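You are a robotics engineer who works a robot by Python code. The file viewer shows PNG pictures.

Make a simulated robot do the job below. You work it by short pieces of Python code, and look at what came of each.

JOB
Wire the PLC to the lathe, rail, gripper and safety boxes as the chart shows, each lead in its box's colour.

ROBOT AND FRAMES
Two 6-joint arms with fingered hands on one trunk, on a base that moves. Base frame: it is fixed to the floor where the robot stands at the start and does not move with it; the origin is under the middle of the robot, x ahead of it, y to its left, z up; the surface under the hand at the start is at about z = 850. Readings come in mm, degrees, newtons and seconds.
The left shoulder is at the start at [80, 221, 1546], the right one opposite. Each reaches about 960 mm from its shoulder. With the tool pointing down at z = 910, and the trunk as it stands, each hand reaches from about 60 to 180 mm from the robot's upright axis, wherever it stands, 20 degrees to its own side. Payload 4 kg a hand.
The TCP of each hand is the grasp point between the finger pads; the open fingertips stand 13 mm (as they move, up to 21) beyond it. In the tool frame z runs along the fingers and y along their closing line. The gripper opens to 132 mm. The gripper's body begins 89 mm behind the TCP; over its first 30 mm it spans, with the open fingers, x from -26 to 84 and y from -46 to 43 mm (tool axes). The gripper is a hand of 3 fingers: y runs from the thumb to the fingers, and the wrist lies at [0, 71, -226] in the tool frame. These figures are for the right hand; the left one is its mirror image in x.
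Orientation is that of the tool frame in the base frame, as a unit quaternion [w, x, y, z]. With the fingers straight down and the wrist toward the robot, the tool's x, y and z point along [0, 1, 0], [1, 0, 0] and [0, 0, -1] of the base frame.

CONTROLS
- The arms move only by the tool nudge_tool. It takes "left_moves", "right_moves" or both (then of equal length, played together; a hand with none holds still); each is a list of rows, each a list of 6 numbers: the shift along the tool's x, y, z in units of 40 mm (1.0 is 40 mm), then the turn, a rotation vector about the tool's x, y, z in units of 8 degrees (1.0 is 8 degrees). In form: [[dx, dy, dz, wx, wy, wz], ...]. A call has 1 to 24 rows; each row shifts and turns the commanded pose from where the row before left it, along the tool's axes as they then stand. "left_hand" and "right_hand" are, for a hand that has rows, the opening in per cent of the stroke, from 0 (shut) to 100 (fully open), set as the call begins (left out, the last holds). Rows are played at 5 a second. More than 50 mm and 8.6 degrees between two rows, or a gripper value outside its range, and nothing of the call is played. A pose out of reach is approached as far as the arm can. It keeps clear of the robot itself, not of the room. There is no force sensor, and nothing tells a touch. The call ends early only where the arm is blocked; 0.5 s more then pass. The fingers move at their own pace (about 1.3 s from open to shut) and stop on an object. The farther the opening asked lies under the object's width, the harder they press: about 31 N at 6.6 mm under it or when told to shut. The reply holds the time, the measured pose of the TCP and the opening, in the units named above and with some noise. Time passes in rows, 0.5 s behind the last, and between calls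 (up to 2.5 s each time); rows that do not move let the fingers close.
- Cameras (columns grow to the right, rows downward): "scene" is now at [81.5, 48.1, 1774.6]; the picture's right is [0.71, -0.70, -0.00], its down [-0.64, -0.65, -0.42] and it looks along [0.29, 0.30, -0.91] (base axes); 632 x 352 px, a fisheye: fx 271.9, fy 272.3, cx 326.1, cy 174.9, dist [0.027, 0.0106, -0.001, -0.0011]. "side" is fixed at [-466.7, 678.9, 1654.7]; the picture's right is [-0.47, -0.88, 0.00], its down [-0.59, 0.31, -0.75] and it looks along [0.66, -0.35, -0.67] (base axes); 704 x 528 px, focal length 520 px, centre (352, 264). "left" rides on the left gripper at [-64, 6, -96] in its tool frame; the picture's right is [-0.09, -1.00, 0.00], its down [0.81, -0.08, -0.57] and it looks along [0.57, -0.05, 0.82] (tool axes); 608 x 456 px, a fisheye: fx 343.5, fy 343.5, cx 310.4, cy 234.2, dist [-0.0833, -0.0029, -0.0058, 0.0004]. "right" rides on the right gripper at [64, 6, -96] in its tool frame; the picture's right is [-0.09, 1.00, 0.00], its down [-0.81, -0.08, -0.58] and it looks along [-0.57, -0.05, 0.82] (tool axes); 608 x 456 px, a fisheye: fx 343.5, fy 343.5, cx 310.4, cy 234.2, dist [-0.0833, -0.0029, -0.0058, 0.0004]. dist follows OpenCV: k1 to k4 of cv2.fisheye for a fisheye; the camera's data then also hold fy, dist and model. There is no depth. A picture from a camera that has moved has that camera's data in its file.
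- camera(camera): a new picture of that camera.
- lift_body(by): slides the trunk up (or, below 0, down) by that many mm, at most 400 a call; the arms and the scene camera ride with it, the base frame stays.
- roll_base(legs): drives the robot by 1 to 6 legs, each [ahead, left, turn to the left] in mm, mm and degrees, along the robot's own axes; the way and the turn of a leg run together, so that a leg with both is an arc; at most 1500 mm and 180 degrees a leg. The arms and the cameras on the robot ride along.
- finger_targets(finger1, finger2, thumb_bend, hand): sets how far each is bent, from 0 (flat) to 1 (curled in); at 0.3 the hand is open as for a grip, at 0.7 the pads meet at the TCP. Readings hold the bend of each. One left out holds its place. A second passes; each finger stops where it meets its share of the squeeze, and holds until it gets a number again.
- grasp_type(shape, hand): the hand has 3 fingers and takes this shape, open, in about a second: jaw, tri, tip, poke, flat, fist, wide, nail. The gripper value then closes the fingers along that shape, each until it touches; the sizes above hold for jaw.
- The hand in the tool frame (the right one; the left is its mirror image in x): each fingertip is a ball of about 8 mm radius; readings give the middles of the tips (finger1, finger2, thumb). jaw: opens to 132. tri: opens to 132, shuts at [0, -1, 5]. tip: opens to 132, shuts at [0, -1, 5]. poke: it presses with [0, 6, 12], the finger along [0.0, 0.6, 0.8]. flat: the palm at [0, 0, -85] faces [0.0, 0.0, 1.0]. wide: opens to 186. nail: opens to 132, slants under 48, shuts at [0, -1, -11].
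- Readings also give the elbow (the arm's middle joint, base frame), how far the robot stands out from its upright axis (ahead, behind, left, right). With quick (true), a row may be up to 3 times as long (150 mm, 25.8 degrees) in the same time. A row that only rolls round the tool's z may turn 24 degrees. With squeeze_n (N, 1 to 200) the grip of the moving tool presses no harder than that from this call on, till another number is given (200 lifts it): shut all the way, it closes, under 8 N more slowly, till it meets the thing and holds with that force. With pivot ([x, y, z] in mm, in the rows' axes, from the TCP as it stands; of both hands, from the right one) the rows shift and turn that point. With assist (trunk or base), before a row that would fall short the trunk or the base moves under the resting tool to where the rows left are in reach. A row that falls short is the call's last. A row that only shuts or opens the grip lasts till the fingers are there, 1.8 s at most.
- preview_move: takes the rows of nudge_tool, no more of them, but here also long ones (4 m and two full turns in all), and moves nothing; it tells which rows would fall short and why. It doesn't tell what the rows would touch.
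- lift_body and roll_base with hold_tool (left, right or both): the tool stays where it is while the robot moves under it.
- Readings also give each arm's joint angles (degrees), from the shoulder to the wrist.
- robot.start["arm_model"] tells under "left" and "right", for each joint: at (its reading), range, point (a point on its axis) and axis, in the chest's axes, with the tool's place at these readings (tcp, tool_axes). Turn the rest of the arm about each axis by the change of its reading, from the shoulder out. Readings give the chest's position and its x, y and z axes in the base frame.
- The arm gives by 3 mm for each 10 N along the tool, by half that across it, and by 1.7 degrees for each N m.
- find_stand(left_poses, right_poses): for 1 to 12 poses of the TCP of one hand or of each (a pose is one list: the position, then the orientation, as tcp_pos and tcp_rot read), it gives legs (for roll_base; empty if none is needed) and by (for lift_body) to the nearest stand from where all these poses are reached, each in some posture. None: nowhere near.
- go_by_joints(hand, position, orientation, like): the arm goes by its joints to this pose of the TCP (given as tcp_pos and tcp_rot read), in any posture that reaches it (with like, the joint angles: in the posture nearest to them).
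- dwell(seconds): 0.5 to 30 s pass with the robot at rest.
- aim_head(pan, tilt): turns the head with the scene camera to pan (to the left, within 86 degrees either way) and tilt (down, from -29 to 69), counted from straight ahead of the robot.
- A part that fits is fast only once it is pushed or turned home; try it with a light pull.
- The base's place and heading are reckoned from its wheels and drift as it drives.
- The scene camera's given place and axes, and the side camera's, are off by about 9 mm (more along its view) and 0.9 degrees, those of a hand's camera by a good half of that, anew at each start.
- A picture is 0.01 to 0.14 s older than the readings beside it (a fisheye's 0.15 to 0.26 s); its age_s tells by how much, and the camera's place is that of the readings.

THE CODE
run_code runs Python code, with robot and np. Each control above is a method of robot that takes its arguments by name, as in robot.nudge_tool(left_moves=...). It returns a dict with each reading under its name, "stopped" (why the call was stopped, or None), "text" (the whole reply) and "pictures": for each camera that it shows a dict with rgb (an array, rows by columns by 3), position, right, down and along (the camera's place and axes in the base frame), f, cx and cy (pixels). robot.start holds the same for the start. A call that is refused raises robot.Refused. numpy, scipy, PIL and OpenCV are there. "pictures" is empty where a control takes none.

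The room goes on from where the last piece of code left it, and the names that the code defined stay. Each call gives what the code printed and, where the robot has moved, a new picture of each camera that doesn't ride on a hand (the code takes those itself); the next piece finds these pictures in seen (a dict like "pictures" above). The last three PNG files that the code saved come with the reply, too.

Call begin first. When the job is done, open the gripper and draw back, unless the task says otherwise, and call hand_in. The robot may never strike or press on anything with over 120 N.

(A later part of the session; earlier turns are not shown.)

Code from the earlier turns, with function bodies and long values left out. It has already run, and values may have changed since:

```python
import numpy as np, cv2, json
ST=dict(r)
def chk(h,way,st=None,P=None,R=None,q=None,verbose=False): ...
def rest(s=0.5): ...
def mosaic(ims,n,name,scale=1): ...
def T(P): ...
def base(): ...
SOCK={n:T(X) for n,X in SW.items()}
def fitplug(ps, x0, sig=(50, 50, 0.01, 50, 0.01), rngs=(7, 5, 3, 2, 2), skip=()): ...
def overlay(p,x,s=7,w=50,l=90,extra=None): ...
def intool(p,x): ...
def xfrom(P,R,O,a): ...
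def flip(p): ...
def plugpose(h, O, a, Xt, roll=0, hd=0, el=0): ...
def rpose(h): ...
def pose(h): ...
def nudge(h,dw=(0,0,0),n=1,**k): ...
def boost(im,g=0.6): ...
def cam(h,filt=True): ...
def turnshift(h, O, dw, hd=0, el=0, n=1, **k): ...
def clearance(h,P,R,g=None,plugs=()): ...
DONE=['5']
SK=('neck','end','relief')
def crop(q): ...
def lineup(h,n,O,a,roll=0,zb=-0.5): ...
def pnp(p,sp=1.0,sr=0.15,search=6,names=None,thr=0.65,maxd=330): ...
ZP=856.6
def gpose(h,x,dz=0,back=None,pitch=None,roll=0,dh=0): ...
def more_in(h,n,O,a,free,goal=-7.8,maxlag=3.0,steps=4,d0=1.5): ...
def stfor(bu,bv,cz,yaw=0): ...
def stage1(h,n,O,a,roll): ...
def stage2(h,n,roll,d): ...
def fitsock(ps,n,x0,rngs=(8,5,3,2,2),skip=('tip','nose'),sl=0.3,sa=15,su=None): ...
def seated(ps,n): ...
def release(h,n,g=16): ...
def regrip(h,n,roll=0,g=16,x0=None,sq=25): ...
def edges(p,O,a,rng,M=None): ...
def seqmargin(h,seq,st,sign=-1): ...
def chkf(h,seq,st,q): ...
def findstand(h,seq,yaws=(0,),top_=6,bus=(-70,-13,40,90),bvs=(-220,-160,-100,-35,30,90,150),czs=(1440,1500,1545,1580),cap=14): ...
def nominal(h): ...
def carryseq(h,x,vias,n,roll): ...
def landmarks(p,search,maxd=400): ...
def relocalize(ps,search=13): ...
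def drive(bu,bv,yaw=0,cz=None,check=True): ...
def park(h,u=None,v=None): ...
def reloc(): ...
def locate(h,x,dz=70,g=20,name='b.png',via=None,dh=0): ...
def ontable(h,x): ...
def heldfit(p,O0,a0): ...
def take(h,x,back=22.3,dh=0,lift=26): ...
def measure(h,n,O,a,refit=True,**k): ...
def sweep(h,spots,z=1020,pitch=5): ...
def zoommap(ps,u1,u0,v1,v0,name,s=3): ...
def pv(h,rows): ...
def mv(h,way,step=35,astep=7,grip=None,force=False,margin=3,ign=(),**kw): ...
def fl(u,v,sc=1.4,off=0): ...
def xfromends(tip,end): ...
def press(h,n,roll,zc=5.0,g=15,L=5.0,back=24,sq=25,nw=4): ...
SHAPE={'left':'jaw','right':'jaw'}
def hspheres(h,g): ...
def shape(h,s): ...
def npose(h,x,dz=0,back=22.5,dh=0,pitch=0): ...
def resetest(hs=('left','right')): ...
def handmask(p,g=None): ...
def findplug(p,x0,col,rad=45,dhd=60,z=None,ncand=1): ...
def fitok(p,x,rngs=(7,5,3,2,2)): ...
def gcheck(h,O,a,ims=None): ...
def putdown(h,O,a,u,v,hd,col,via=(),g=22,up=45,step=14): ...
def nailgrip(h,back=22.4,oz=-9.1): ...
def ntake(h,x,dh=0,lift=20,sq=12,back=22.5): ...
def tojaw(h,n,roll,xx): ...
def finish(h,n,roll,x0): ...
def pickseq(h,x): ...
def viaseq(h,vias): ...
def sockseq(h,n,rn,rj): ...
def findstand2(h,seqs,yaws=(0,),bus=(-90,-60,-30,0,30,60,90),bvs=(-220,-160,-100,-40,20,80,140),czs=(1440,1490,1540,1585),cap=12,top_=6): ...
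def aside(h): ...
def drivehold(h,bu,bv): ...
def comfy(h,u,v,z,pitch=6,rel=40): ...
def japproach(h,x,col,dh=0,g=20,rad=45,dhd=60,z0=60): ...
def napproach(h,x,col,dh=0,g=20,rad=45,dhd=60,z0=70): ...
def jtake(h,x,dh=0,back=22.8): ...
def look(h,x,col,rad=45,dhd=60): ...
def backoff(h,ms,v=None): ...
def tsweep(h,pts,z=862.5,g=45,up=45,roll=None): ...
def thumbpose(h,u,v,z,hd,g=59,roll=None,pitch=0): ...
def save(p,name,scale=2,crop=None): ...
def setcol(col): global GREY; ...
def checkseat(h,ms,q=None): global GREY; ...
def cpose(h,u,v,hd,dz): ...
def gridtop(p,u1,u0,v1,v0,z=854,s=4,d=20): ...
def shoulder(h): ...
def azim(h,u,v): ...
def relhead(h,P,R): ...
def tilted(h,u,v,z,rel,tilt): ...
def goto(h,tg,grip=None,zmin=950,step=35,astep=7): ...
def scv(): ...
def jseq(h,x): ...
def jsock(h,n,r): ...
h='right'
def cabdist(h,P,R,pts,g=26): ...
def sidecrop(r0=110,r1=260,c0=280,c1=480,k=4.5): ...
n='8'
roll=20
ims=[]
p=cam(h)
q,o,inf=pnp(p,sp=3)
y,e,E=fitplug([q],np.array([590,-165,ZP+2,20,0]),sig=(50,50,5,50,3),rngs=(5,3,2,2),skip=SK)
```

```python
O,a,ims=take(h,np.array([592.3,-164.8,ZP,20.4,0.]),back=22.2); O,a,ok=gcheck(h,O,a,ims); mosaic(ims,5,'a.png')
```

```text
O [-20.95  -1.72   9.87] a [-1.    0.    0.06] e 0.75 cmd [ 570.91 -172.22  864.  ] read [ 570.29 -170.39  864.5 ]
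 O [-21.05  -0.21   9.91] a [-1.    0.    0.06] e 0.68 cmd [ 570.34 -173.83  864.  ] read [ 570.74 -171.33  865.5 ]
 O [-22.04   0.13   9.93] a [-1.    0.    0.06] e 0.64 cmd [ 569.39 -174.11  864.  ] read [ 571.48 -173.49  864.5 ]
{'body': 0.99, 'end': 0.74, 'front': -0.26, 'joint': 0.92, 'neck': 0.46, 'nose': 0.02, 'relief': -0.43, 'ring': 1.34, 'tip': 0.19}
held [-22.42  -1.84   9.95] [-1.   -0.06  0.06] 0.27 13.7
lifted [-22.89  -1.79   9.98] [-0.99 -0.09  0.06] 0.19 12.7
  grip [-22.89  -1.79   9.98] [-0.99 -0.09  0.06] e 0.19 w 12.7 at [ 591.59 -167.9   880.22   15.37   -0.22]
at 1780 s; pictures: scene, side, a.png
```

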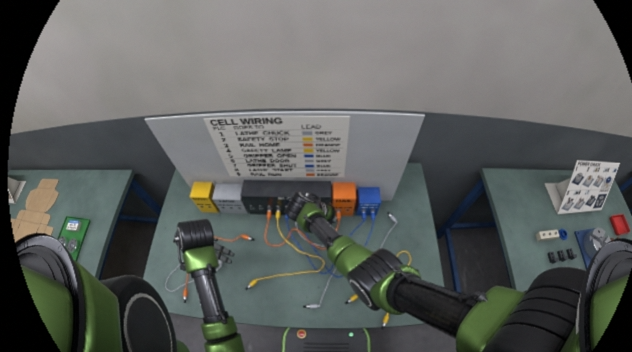

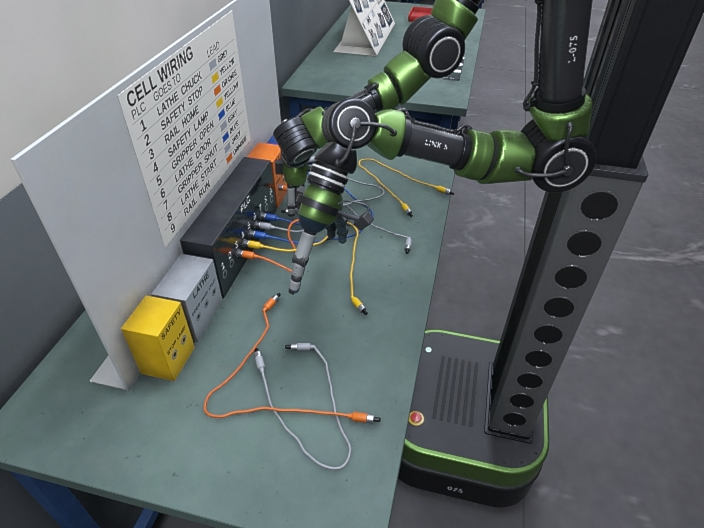

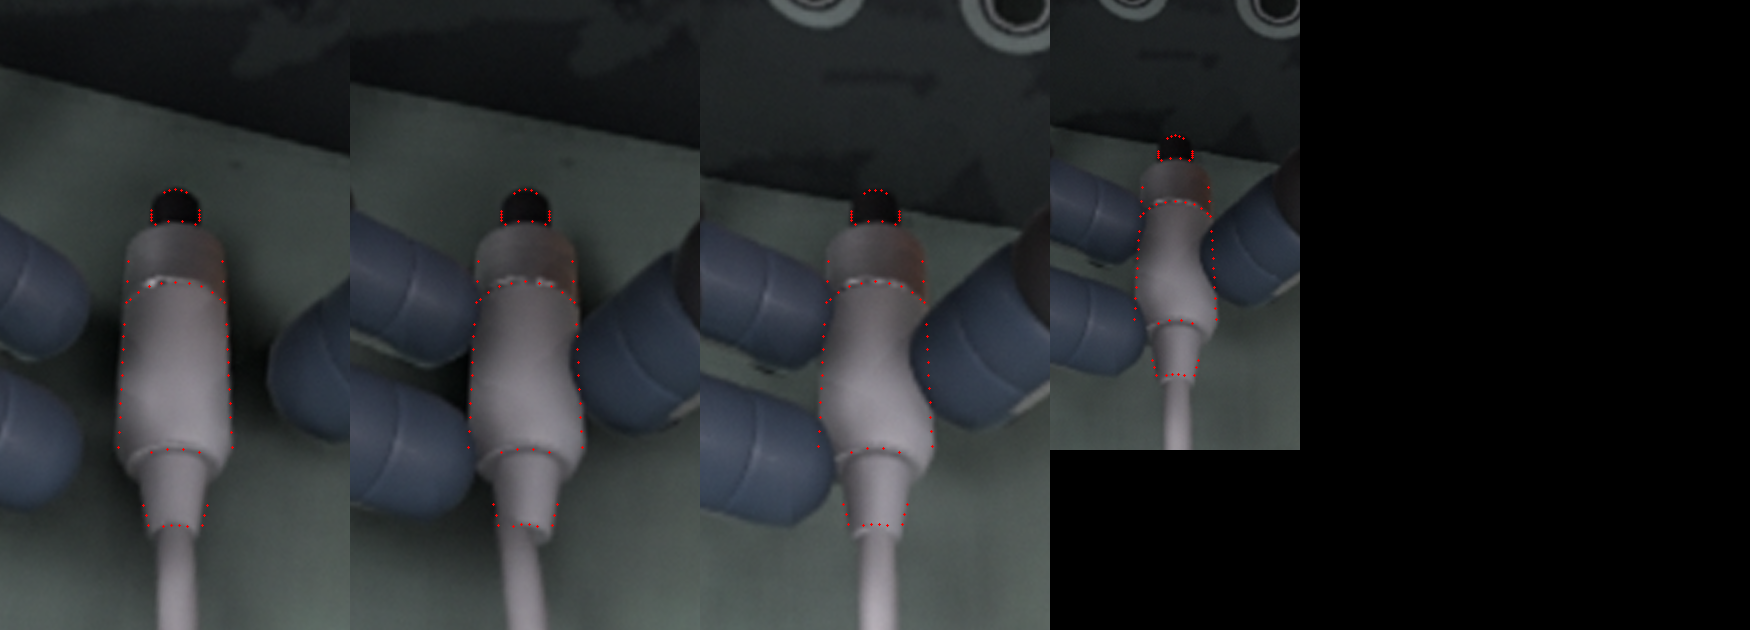

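```python
def start_in(h,n,O,a,err,zb=0.45,yb=None,steps=2,maxlag=1.15):
    ims=[]; yb=(0.25 if h=='right' else 0) if yb is None else yb
    turnshift(h,O,[-15.2-err[0],yb-err[1],zb-err[2]],n=2,contact=True); rest(); q,x,err,O,a=measure(h,n,O,a,sp=2); ims.append(crop(q))
    free=xfrom(q['P'],q['R'],O,a)-xfrom(*pose(h),O,a)
    for dy,dz in((0,0),(0,0.8),(0,-0.8),(0.7,0.2),(-0.7,0.2),(0,1.5),(0,-1.5)):
        if abs(yb+dy-err[1])>0.3 or abs(zb+dz-err[2])>0.3:
            turnshift(h,O,[-15.0-err[0],yb+dy-err[1],zb+dz-err[2]],n=2,contact=True); rest(); q,x,err,O,a=measure(h,n,O,a,sp=2)
        free=xfrom(q['P'],q['R'],O,a)-xfrom(*pose(h),O,a); st=-12.7-err[0]
        for i in range(3):
            nudge(h,(st,0,0),n=3,contact=True); rest(); q,x,err,O2,a2=measure(h,n,O,a,sp=2); ims.append(crop(q))
            d=xfrom(q['P'],q['R'],O,a)-xfrom(*pose(h),O,a)-free; print('    lag',d); st=1.1 if err[0]<-13 else 1.4
            if abs(O2[0]-O[0])>0.9: print('SLIPPING'); nudge(h,(d[0]-0.5,0,0),contact=True); return q,x,err,O,a,ims,free
            if err[0]>-11.2: return q,x,err,O,a,ims,free
            if -d[0]>maxlag and err[0]<-12.9: break
        if err[0]>-12.9: return q,x,err,O,a,ims,free
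        nudge(h,(d[0]-1.3,0,0),n=2,contact=True); rest(); q,x,err,O,a=measure(h,n,O,a,sp=2)
    return q,x,err,O,a,ims,free
mv(h,[plugpose(h,O,a,[585,-160,900],10,hd=8),plugpose(h,O,a,SOCK[n]+[-52,-2,8],roll)],step=8,astep=4); O,a,ok=gcheck(h,O,a)
if ok:
    q,x,err,O,a,ims=lineup(h,n,O,a,roll,zb=0.4); q,x,err,O,a,im2,free=start_in(h,n,O,a,err); mosaic(ims[-1:]+im2[-2:],3,'a.png')
```

```text
grip [-22.14  -2.53   9.64] [-0.99 -0.1   0.06] e 0.27 w 10.6 at [ 580.92 -147.31  908.26   -0.39   -0.05]
8 err [-42.23  -0.42   0.32  -0.48   0.04] O [-22.11  -2.49   9.65] a [-0.1   0.06] e 0.26 ['1', '8', '9', 'RUN', 't1', 't2', 't3', 't7', 't8', 't9', 'tRUN'] (array([ 0.89,  0.16, -0.02]), 0.13, array([0.1 , 0.09, 0.19])) w 10.6
8 err [-25.56  -0.09   0.61  -0.1   -0.03] O [-22.24  -2.52   9.65] a [-0.1   0.06] e 0.36 ['1', '8', '9', 'RUN', 't2', 't3', 't7', 't8', 't9', 'tRUN'] (array([ 0.73, -0.  , -0.3 ]), 0.15, array([0.08, 0.09, 0.15])) w 10.6
8 err [-17.22  -0.22   0.35  -0.15  -0.01] O [-22.02  -2.53   9.63] a [-0.1   0.06] e 0.26 ['1', 'RUN', 't2', 't3', 't4', 't8', 't9', 'tRUN'] (array([0.76, 0.6 , 0.2 ]), 0.14, array([0.11, 0.08, 0.14])) w 10.6
8 err [-14.91   0.65   0.27  -0.15  -0.01] O [-22.06  -2.51   9.64] a [-0.1   0.06] e 0.42 ['1', 'RUN', 't2', 't3', 't4', 't8', 't9', 'tRUN'] (array([ 0.81,  0.32, -0.39]), 0.15, array([0.11, 0.09, 0.13])) w 10.6
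8 err [-14.9    0.69   0.27  -0.15  -0.01] O [-22.07  -2.51   9.64] a [-0.1   0.06] e 0.47 ['1', 'RUN', 't2', 't3', 't4', 't8', 't9', 'tRUN'] (array([ 0.85,  0.55, -0.48]), 0.16, array([0.11, 0.08, 0.13])) w 10.6
8 err [-13.07   0.06   0.62  -0.08   0.  ] O [-22.05  -2.46   9.66] a [-0.1   0.06] e 0.44 ['1', 'RUN', 't2', 't3', 't4', 't8', 't9', 'tRUN'] (array([ 0.76,  0.04, -0.22]), 0.14, array([0.11, 0.08, 0.13])) w 10.6
    lag [-0.35 -0.68  0.35  0.01  0.02]
8 err [-11.52  -0.33   0.79  -0.32   0.03] O [-22.55  -2.66   9.63] a [-0.1   0.05] e 0.36 ['1', 'RUN', 't2', 't3', 't4', 't8', 't9', 'tRUN'] (array([ 0.27, -0.12,  0.04]), 0.14, array([0.11, 0.08, 0.13])) w 10.6
    lag [-0.41 -0.91  0.51  0.    0.04]
8 err [-11.45  -0.42   0.91  -0.13  -0.02] O [-21.96  -2.48   9.64] a [-0.1   0.06] e 0.28 ['1', 'RUN', 't2', 't3', 't4', 't8', 't9', 'tRUN'] (array([ 0.29, -0.07,  0.16]), 0.15, array([0.11, 0.08, 0.13])) w 10.6
    lag [-1.14 -1.13  0.64  0.02 -0.01]
at 1793 s; pictures: scene, side, a.png
```

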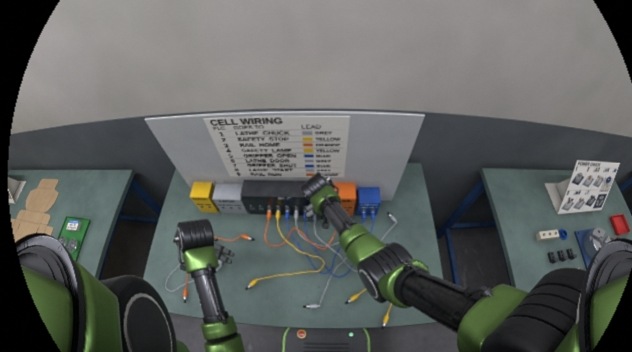

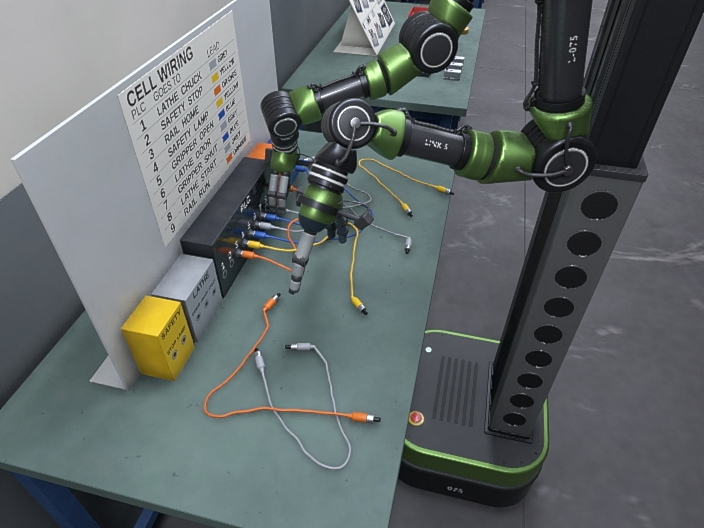

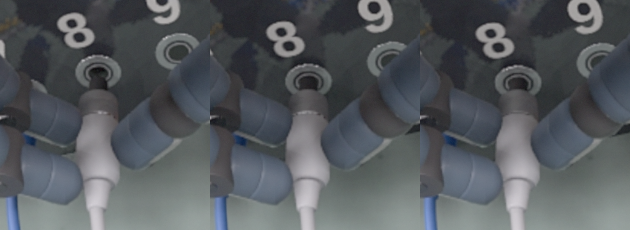

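```python
nudge(h,(0,-1.0,0.6),contact=True)
q,x,err,d,im3=more_in(h,n,O,a,free,goal=-7.9,maxlag=2.2,steps=4,d0=1.1); mosaic(im3,4,'a.png')
```

```text
8 err [-11.16  -0.64   1.13   0.47   0.02] O [-21.25  -2.23   9.67] a [-0.09  0.06] e 0.35 ['1', 'RUN', 't2', 't3', 't4', 't8', 't9', 'tRUN'] (array([ 0.12,  0.21, -0.06]), 0.14, array([0.1 , 0.08, 0.12])) w 10.7
    lag [-1.22 -0.55  0.26  0.04  0.04]
8 err [-10.11  -0.71   1.28   0.59  -0.08] O [-21.28  -2.13   9.71] a [-0.09  0.06] e 0.34 ['1', 'RUN', 't2', 't3', 't4', 't8', 't9', 'tRUN'] (array([0.02, 0.25, 0.07]), 0.15, array([0.1 , 0.08, 0.12])) w 10.7
    lag [-1.29 -0.73  0.41  0.07 -0.07]
8 err [-9.28 -0.69  1.37  0.85 -0.08] O [-21.44  -1.99   9.77] a [-0.08  0.06] e 0.37 ['1', 'RUN', 't2', 't3', 't4', 't8', 't9', 'tRUN'] (array([-0.18, -0.1 ,  0.18]), 0.16, array([0.1 , 0.08, 0.12])) w 10.7
    lag [-1.72 -0.87  0.5   0.08 -0.07]
8 err [-4.72 -0.18  1.74  1.26 -0.01] O [-24.57  -1.85  10.11] a [-0.08  0.06] e 0.47 ['1', 'RUN', 't2', 't3', 't4', 't8', 't9', 'tRUN'] (array([0.11, 0.16, 0.14]), 0.15, array([0.1 , 0.08, 0.12])) w 11.3
    lag [-1.37 -0.83  0.87  0.08  0.01]
at 1798 s; pictures: scene, side, a.png
```

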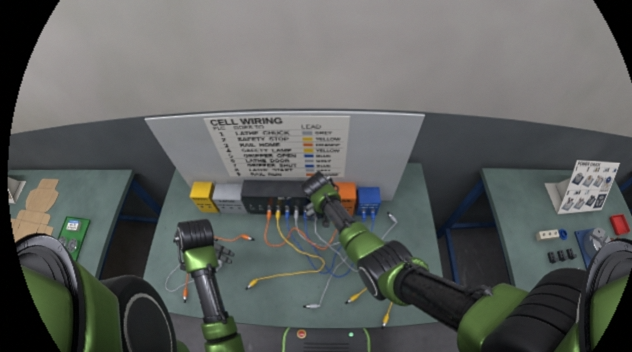

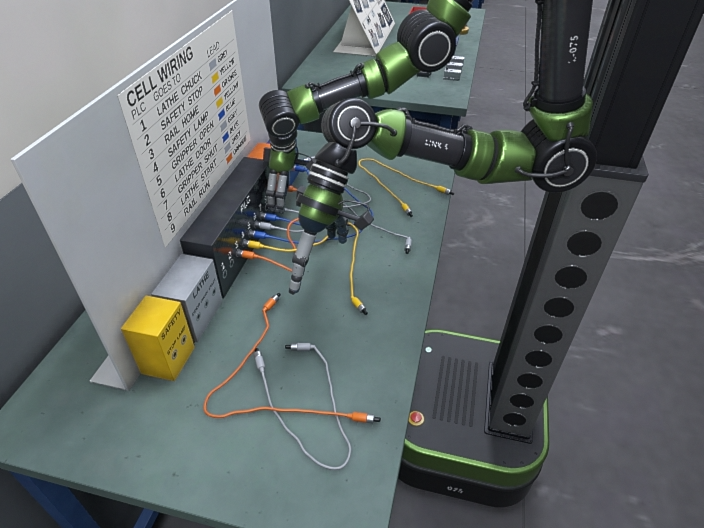

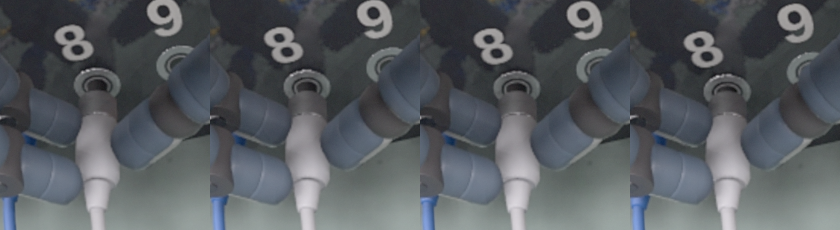

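```python
nudge(h,(-1.0,-0.6,0.6),contact=True); rest(); q,o,inf=pnp(cam(h),names=[m for m in SOCK if m not in DONE and m!=n],sp=2); ims=[]
for u0 in(-9,-7.5,-5):
    xx,e,E=fitsock([q],n,np.r_[SOCK[n]+[u0,0,0],0,1],rngs=(4,3,2,2),skip=('tip','nose','body'),sl=0.3,sa=3); print(xx-np.r_[SOCK[n],0,0],e,intool(q,xx)); ims.append(boost(overlay(q,xx,s=7)))
mosaic(ims,3,'a.png')
```

```text
[-5.94 -0.25 -0.02  1.54  0.37] 0.16497584470828877 (array([-23.29,  -1.81,  12.22]), array([-1.  , -0.07,  0.06]))
[-5.94 -0.26 -0.02  1.54  0.37] 0.16486515036965751 (array([-23.29,  -1.81,  12.22]), array([-1.  , -0.07,  0.06]))
[-3.5  -0.02 -0.09 -0.24  5.33] 0.24928269998456595 (array([-25.72,  -1.85,  12.5 ]), array([-1.  , -0.07, -0.03]))
at 1799 s; pictures: scene, side, a.png
```

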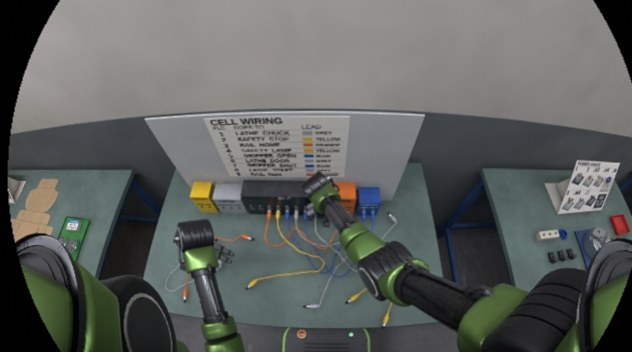

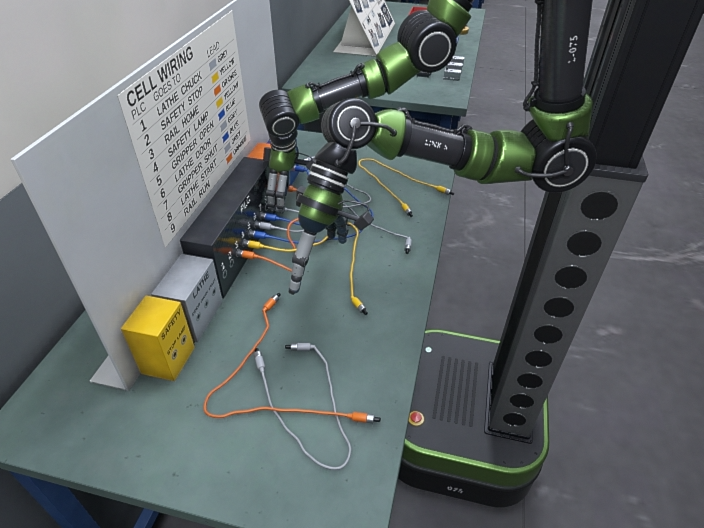

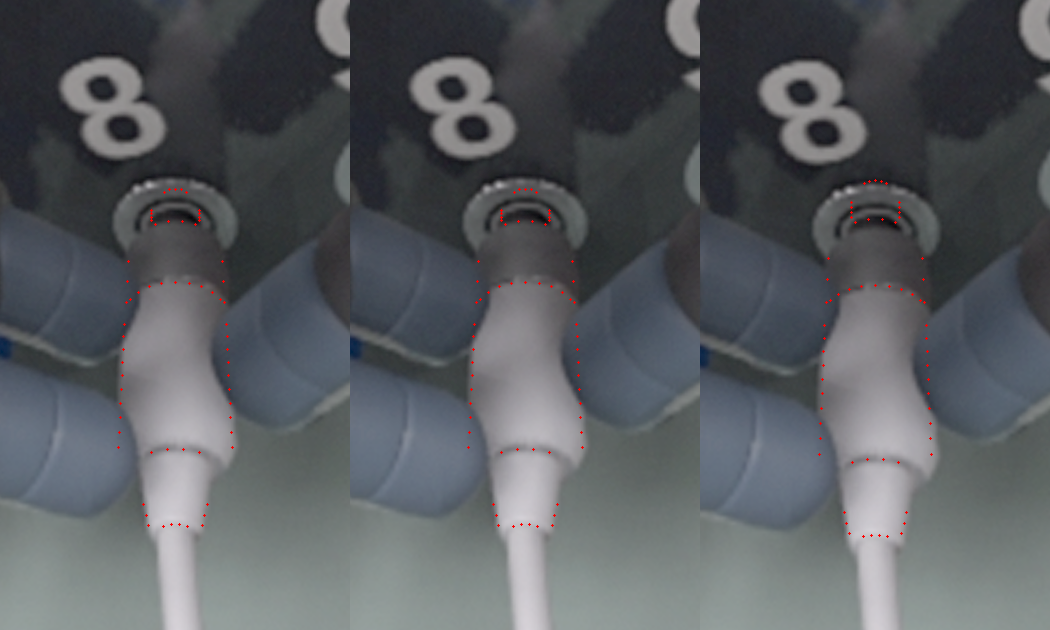

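```python
q,xx,O,a,free,ims=finish(h,n,roll,np.r_[SOCK[n]+[-6,0,0],1,1]); mosaic(ims,5,'a.png'); print(DONE)
```

```text
free plug [-6.33 -0.32  0.02  2.53  0.73] 0.42
before closing [-6.46 -0.29  0.07  2.61  0.48] 0.41 (array([-23.  ,  -0.3 ,   7.21]), array([-1.  , -0.02,  0.08]))
closed [-6.39 -0.34  0.23  2.65 -1.31] 0.17 [-23.39   0.05   6.49] [-0.99 -0.03  0.11] 11.1
  plug [-6.02 -0.4  -0.65  0.25 -0.48] e 0.15 slip -0.50 lag [-3.34 -0.29 -1.3 ] w 11.1 7
  plug [-4.12 -0.53 -1.02 -0.35 -0.51] e 0.16 slip -0.79 lag [-4.12  0.07 -1.66] w 11.0 7
  plug [-1.24 -0.65 -0.53 -0.54 -0.39] e 0.21 slip -0.89 lag [-3.3   0.45 -1.23] w 10.1 8
  plug [-0.19 -0.59 -0.4  -0.42 -0.73] e 0.20 slip -0.97 lag [-4.16  0.44 -0.95] w 9.9 7
  plug [-0.12 -0.74 -0.59 -0.68 -0.64] e 0.22 slip -1.08 lag [-5.12  0.49 -1.18] w 9.9 7
  plug [-0.04 -0.67 -0.34 -0.65 -0.29] e 0.18 slip -0.24 lag [ 0.41  0.2  -0.26] w 9.9 7
  plug [-0.01 -0.55 -0.87 -0.45 -0.45] e 0.15 slip -0.79 lag [-4.21  0.25 -0.73] w 9.9 7
SEATED 8 [-0.26  0.05  0.05 -0.04 -0.04] 0.39
['5', 'OPEN', '6', '7', 'SHUT', '4', '3', 'HOME', '8']
at 1833 s; pictures: scene, side, a.png
```

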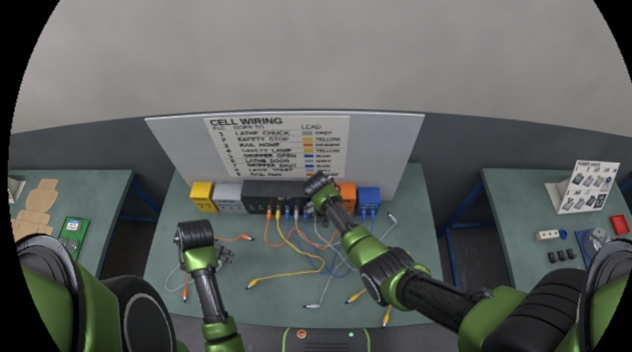

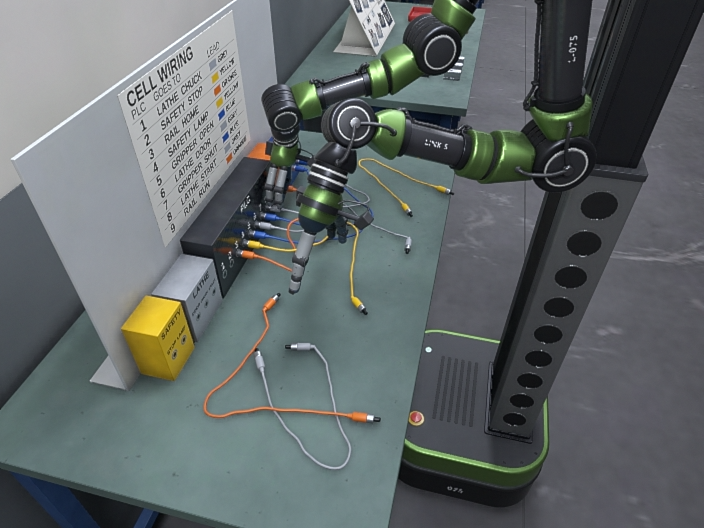

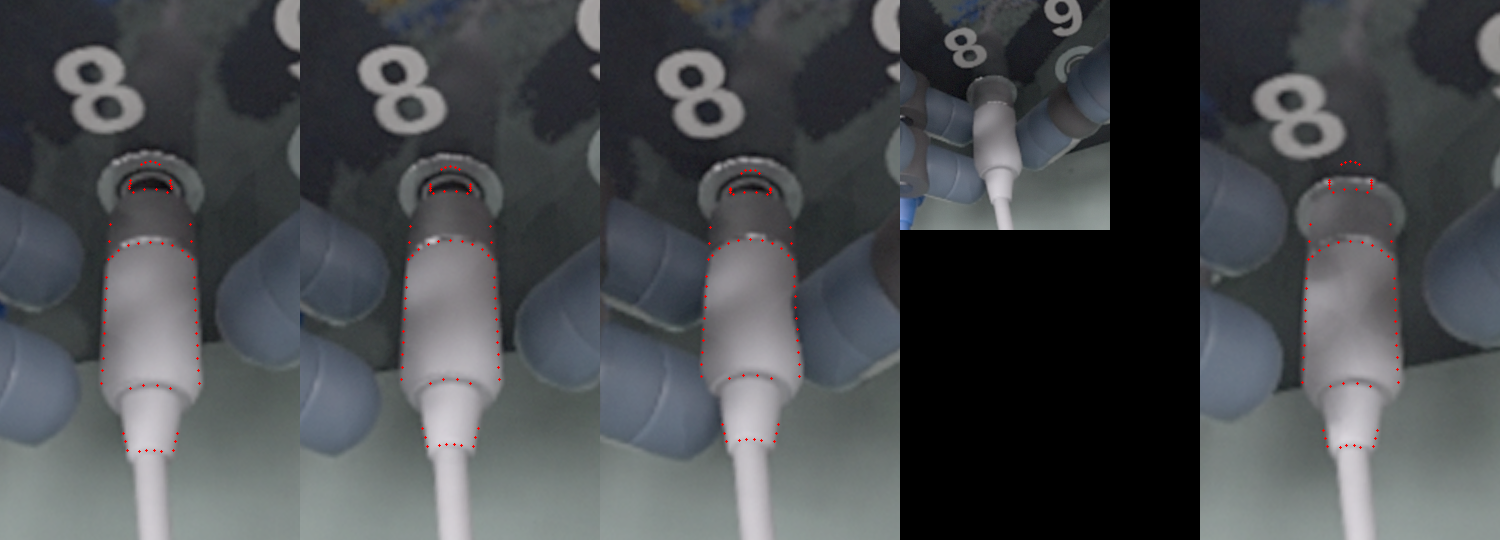

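```python
im=backoff(h,['6','7','8']); save(im,'a.png',1) if isinstance(im,np.ndarray) else mosaic(im,3,'a.png')
goto(h,comfy(h,500,-420,1020),grip=100)
xG2b=np.array([640,-443,ZP,32,0.]); x,p=japproach(h,xG2b,'g',rad=35,dhd=40,z0=75)
for dz in(60,25,0): print({k:round(float(v),1) for k,v in clearance(h,*gpose(h,x,dz,back=22),26,DONE).items()})
```

```text
seat {'6': (-0.51, 0.35), '7': (-0.87, 0.35), '8': (-0.24, 0.36)}
look [ 636.76 -443.13  856.6    34.97   -0.  ] score 1.63 e 0.24
{'box': 29.8, 'board': 46.1, 'table': 60.8, 'plug': 47.5}
{'box': 29.7, 'board': 46.1, 'table': 25.8, 'plug': 35.4}
{'box': 29.7, 'board': 46.1, 'table': 0.8, 'plug': 29.3}
at 1844 s; pictures: scene, side, a.png, b.png
```

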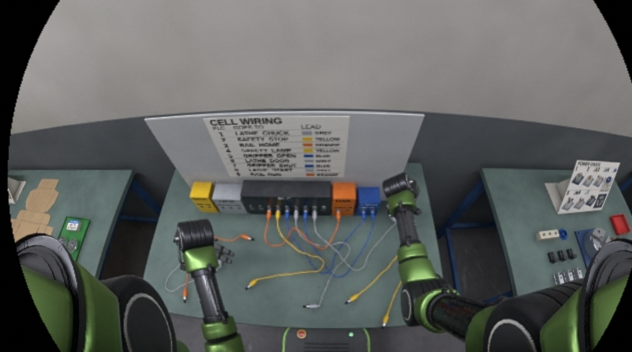

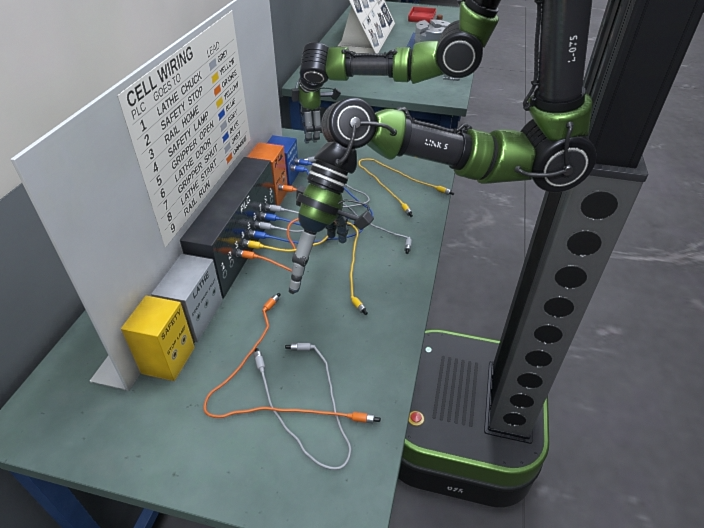

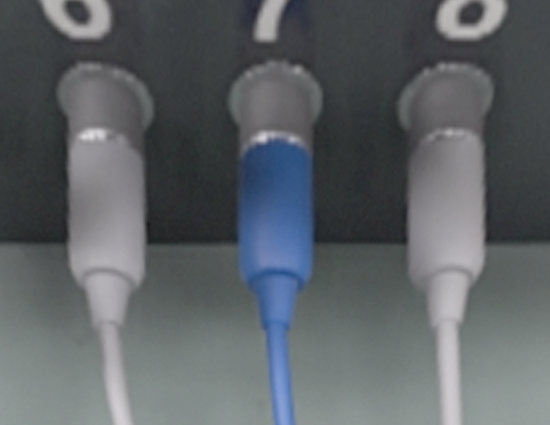

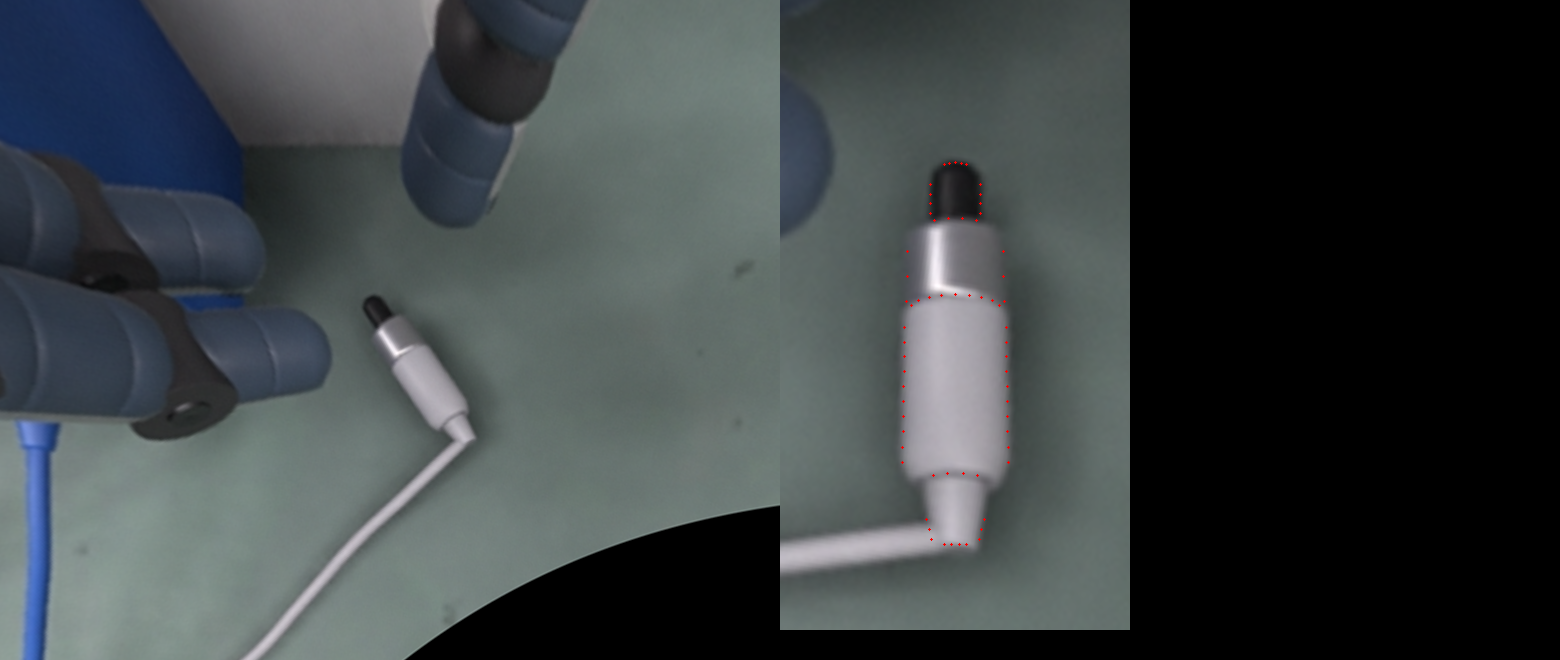

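```python
xG2b=x.copy()
vias=[(610,-450,930,35),(540,-410,1060,45),(460,-260,1110,65),(420,-100,1090,75),(420,30,980,75),(435,40,870,70)]
print(seqmargin(h,pickseq(h,xG2b)+viaseq(h,vias),ST))
for v in vias: print(v,seqmargin(h,viaseq(h,[v]),ST)[0])
SHAPE[h]='nail'; print([{k:round(float(v),1) for k,v in clearance(h,*npose(h,x,dz,back=22),26,DONE).items()} for dz in(60,0)]); SHAPE[h]='jaw'
print(ST['left_tcp_pos'] if 'left_tcp_pos' in ST else list(ST.keys()))
```

```text
(-50, array([  -2.71,   13.45,    0.  ,   66.44,  -38.28,  -61.66, -109.02]))
(610, -450, 930, 35) 50.742925767372185
(540, -410, 1060, 45) 33.71130497791202
(460, -260, 1110, 65) 23.35461679429278
(420, -100, 1090, 75) 20.6154003755952
(420, 30, 980, 75) 33.84457940999313
(435, 40, 870, 70) -99
[{'box': 28.0, 'board': 37.7, 'table': 60.9, 'plug': 33.6}, {'box': 27.1, 'board': 37.7, 'table': 0.9, 'plug': 18.7}]
[140.8, 412.0, 1058.8]
at 1844 s; pictures: none, as the robot has not moved
```

```python
b=base()
for cz in(1585,1540,1500):
    st=stfor(b[0]-5,b[1],cz,b[2]); print(cz,[round(float(seqmargin(h,viaseq(h,[v]),st)[0]),1) for v in vias+[(435,10,857,70),(435,40,857,70)]])
aside('left')
x,p=napproach(h,xG2b,'g',z0=80,rad=15,dhd=15); O,a,ims=ntake(h,x,back=22); O,a,ok=gcheck(h,O,a,ims); mosaic(ims,5,'a.png')
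```

```text
1585 [50.5, 33.4, 23.3, 20.5, 33.9, -99.0, 12.0, -99.0]
1540 [44.1, 26.8, 16.5, 14.6, 27.9, 27.4, 33.2, 22.1]
1500 [38.6, 20.9, 10.2, 9.4, 22.9, 36.4, 37.3, 36.2]
look [ 636.79 -443.46  856.6    34.95   -0.  ] score 1.64 e 0.28
 O [-22.5   -0.2   -8.17] a [-1.  0.  0.] e 0.67 z 848.0
held [-22.72  -0.32  -8.17] [-1.   -0.01 -0.  ] 0.21 12.4
lifted [-22.72  -0.44  -8.17] [-1.   -0.03 -0.  ] 0.25 10.9
  grip [-22.72  -0.43  -8.17] [-1.   -0.03 -0.  ] e 0.26 w 10.9 at [ 636.32 -443.91  874.3    33.68    0.06]
at 1860 s; pictures: scene, side, b.png, a.png
```

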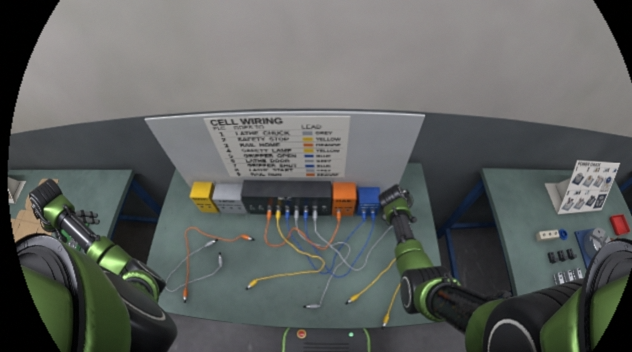

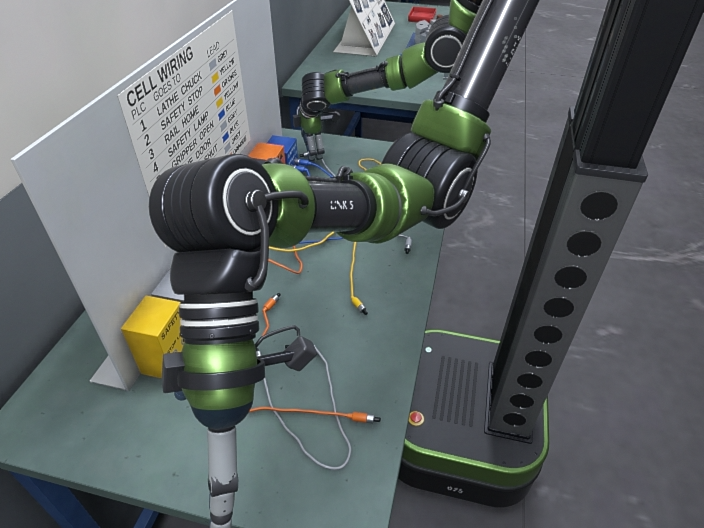

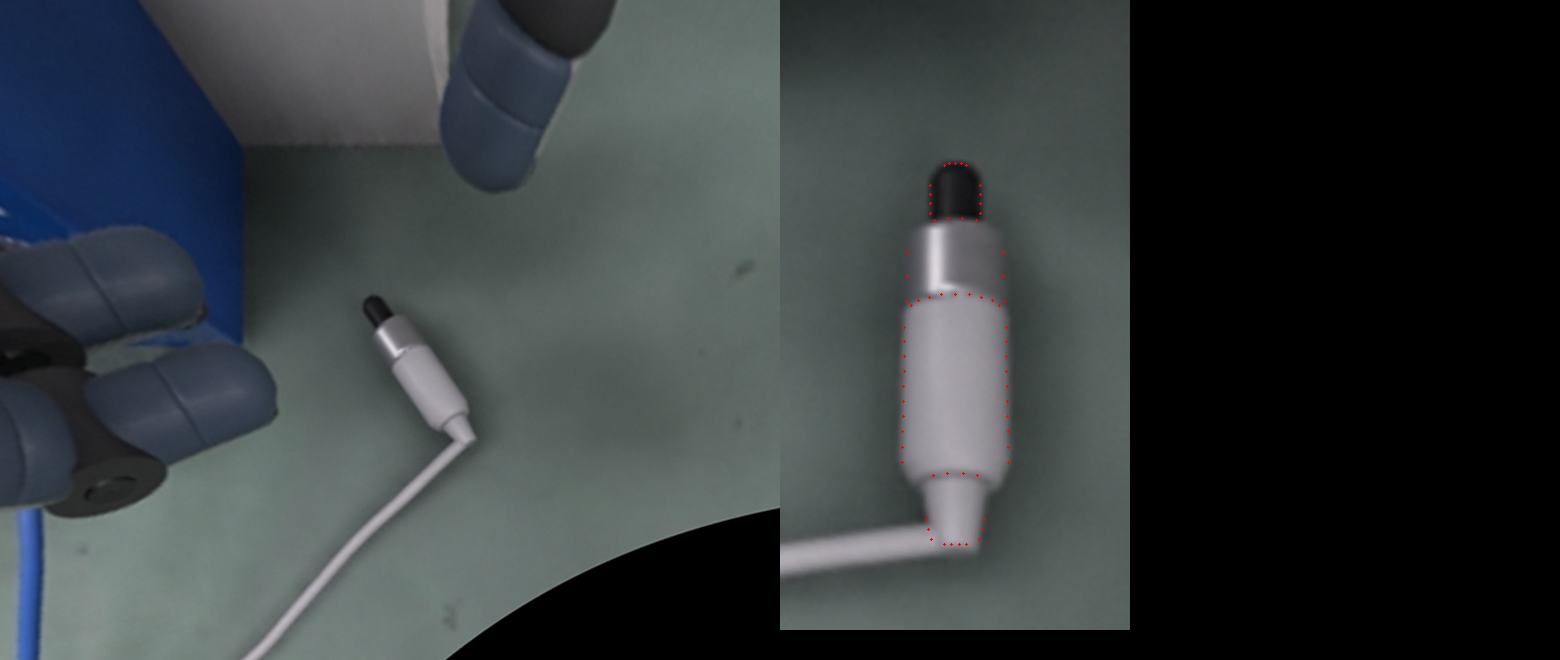

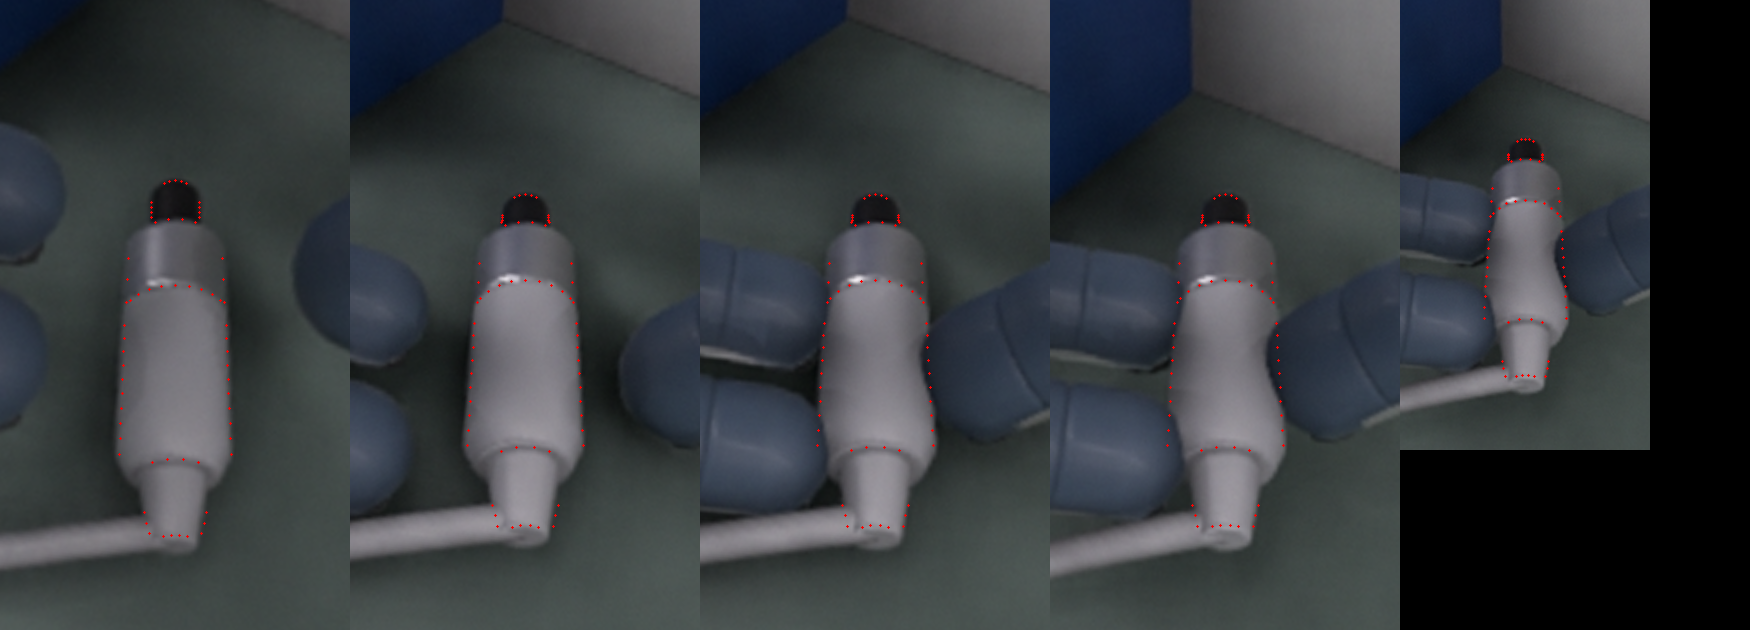

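```python
V=lambda u,v,z,hd,r=0: plugpose(h,O,a,[u,v,z],r,hd=hd)
mv(h,[V(622,-443,930,32),V(592,-428,1005,32),V(525,-365,1090,40)],step=14,astep=4); O,a,ok=gcheck(h,O,a); sc1=cam('scene')
if ok: mv(h,[V(465,-240,1115,55),V(425,-110,1095,70)],step=14,astep=4); O,a,ok=gcheck(h,O,a)
sc2=cam('scene'); crs=lambda p: cv2.resize(np.asarray(p['rgb'])[170:340,230:450],None,fx=4,fy=4,interpolation=cv2.INTER_CUBIC)
mosaic([crs(sc1),crs(sc2)],2,'a.png'); save(flip(cam(h)),'b.png',1.5)
```

```text
grip [-22.72  -0.76  -8.17] [-1.   -0.04  0.  ] e 0.34 w 10.8 at [ 525.74 -365.05 1091.16   39.19   -0.34]
  grip [-22.82  -0.9   -8.17] [-1.   -0.04 -0.  ] e 0.32 w 10.8 at [ 424.8  -109.01 1095.33   69.79    0.08]
at 1870 s; pictures: scene, side, a.png, b.png
```

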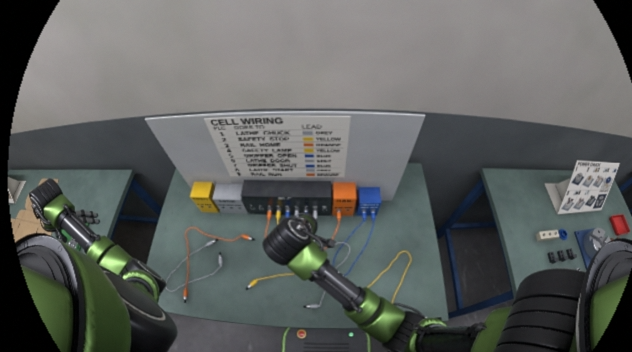

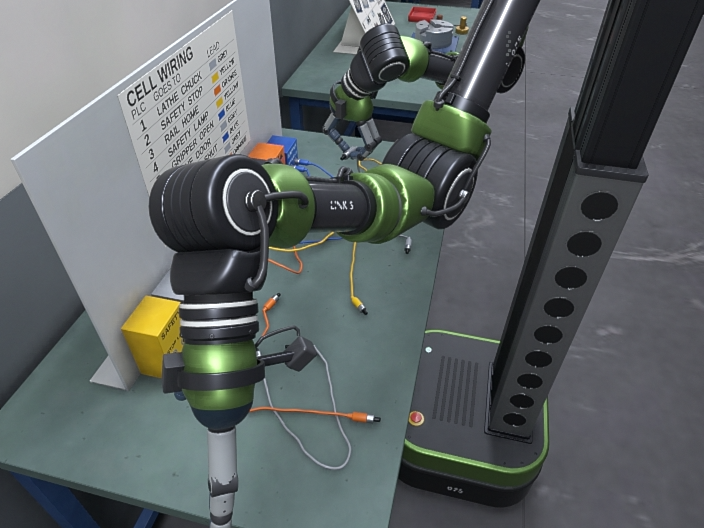

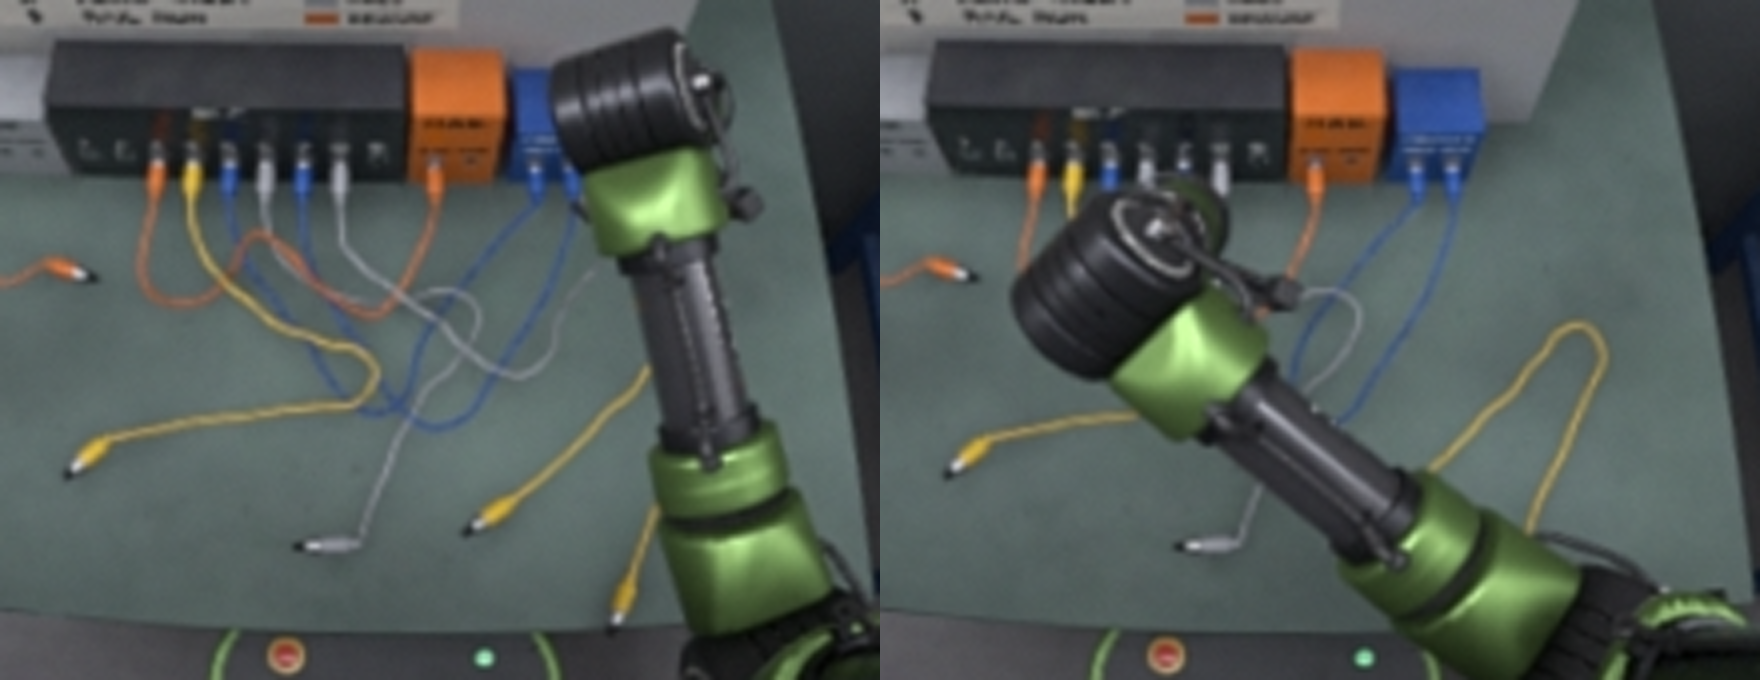

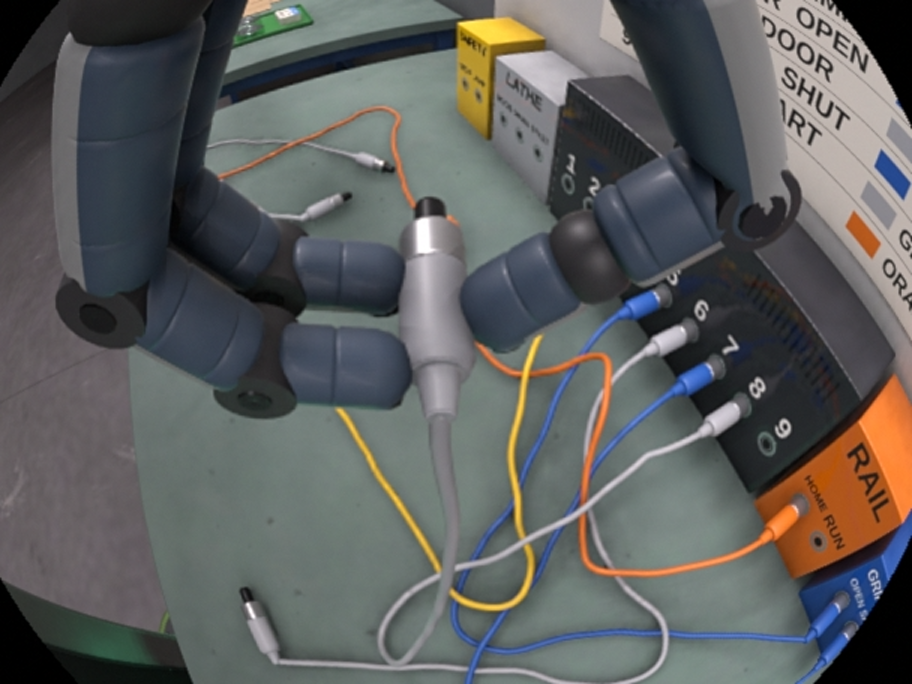

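```python
r0=relhead(h,*pose(h)); print(r0)
res=[]
for u,v in((400,-110),(360,-110),(440,-110),(400,-50),(360,-50),(330,-20),(400,-170)):
  for z in(1130,1090,1050):
    for tilt in(25,35,45):
        w=[tilted(h,u,v,z,r,tilt*k) for r,k in((-10,.6),(-50,1),(-90,1),(-130,1),(-170,.8),(-210,.4))]+[tilted(h,u,v,z-30,-243,0)]
        m,j,q=chk(h,w); res.append((round(float(m),1),round(float(j),1),u,v,z,tilt))
res=[r for r in res if r[1]<25]; res.sort(key=lambda r:-r[0]); print(res[:25])
```

```text
27.878592209687298
[(16.8, 3.6, 400, -170, 1050, 45), (16.2, 4.4, 360, -110, 1050, 45), (15.7, 3.9, 400, -110, 1050, 45), (15.4, 3.5, 440, -110, 1050, 45), (15.4, 4.0, 400, -50, 1050, 45), (15.4, 4.4, 360, -50, 1050, 45), (15.3, 4.7, 330, -20, 1050, 45), (9.8, 3.3, 400, -170, 1090, 45), (9.2, 4.0, 360, -110, 1090, 45), (8.7, 3.6, 400, -110, 1090, 45), (8.6, 3.7, 400, -50, 1090, 45), (8.5, 3.2, 440, -110, 1090, 45), (8.5, 4.0, 360, -50, 1090, 45), (8.5, 4.3, 330, -20, 1090, 45), (3.2, 4.2, 400, -50, 1050, 35), (3.0, 5.0, 330, -20, 1050, 35), (3.0, 3.5, 400, -170, 1050, 35), (2.9, 3.4, 440, -110, 1050, 35), (2.8, 4.1, 360, -110, 1050, 35), (2.8, 4.6, 360, -50, 1050, 35), (2.7, 3.7, 400, -110, 1050, 35), (2.3, 3.2, 400, -170, 1130, 45), (1.9, 3.5, 360, -110, 1130, 45), (1.7, 3.3, 400, -50, 1130, 45), (1.6, 3.2, 400, -110, 1130, 45)]
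at 1870 s; pictures: none, as the robot has not moved
```

```python
u,v,z,tilt=365,-55,1085,45
w=[tilted(h,u,v,z,r,tilt*k) for r,k in((-10,.6),(-50,1),(-90,1),(-130,1),(-170,.8),(-210,.4))]+[tilted(h,u,v,z-30,-243,0)]
mv(h,w,step=14,astep=5); O,a,ok=gcheck(h,O,a); save(flip(cam(h)),'b.png',1.5)
```

```text
grip [-21.89  -0.92  -8.17] [-1.   -0.05  0.  ] e 0.42 w 9.9 at [ 342.41  -51.93 1063.77  170.41   -0.1 ]
at 1884 s; pictures: scene, side, b.png
```

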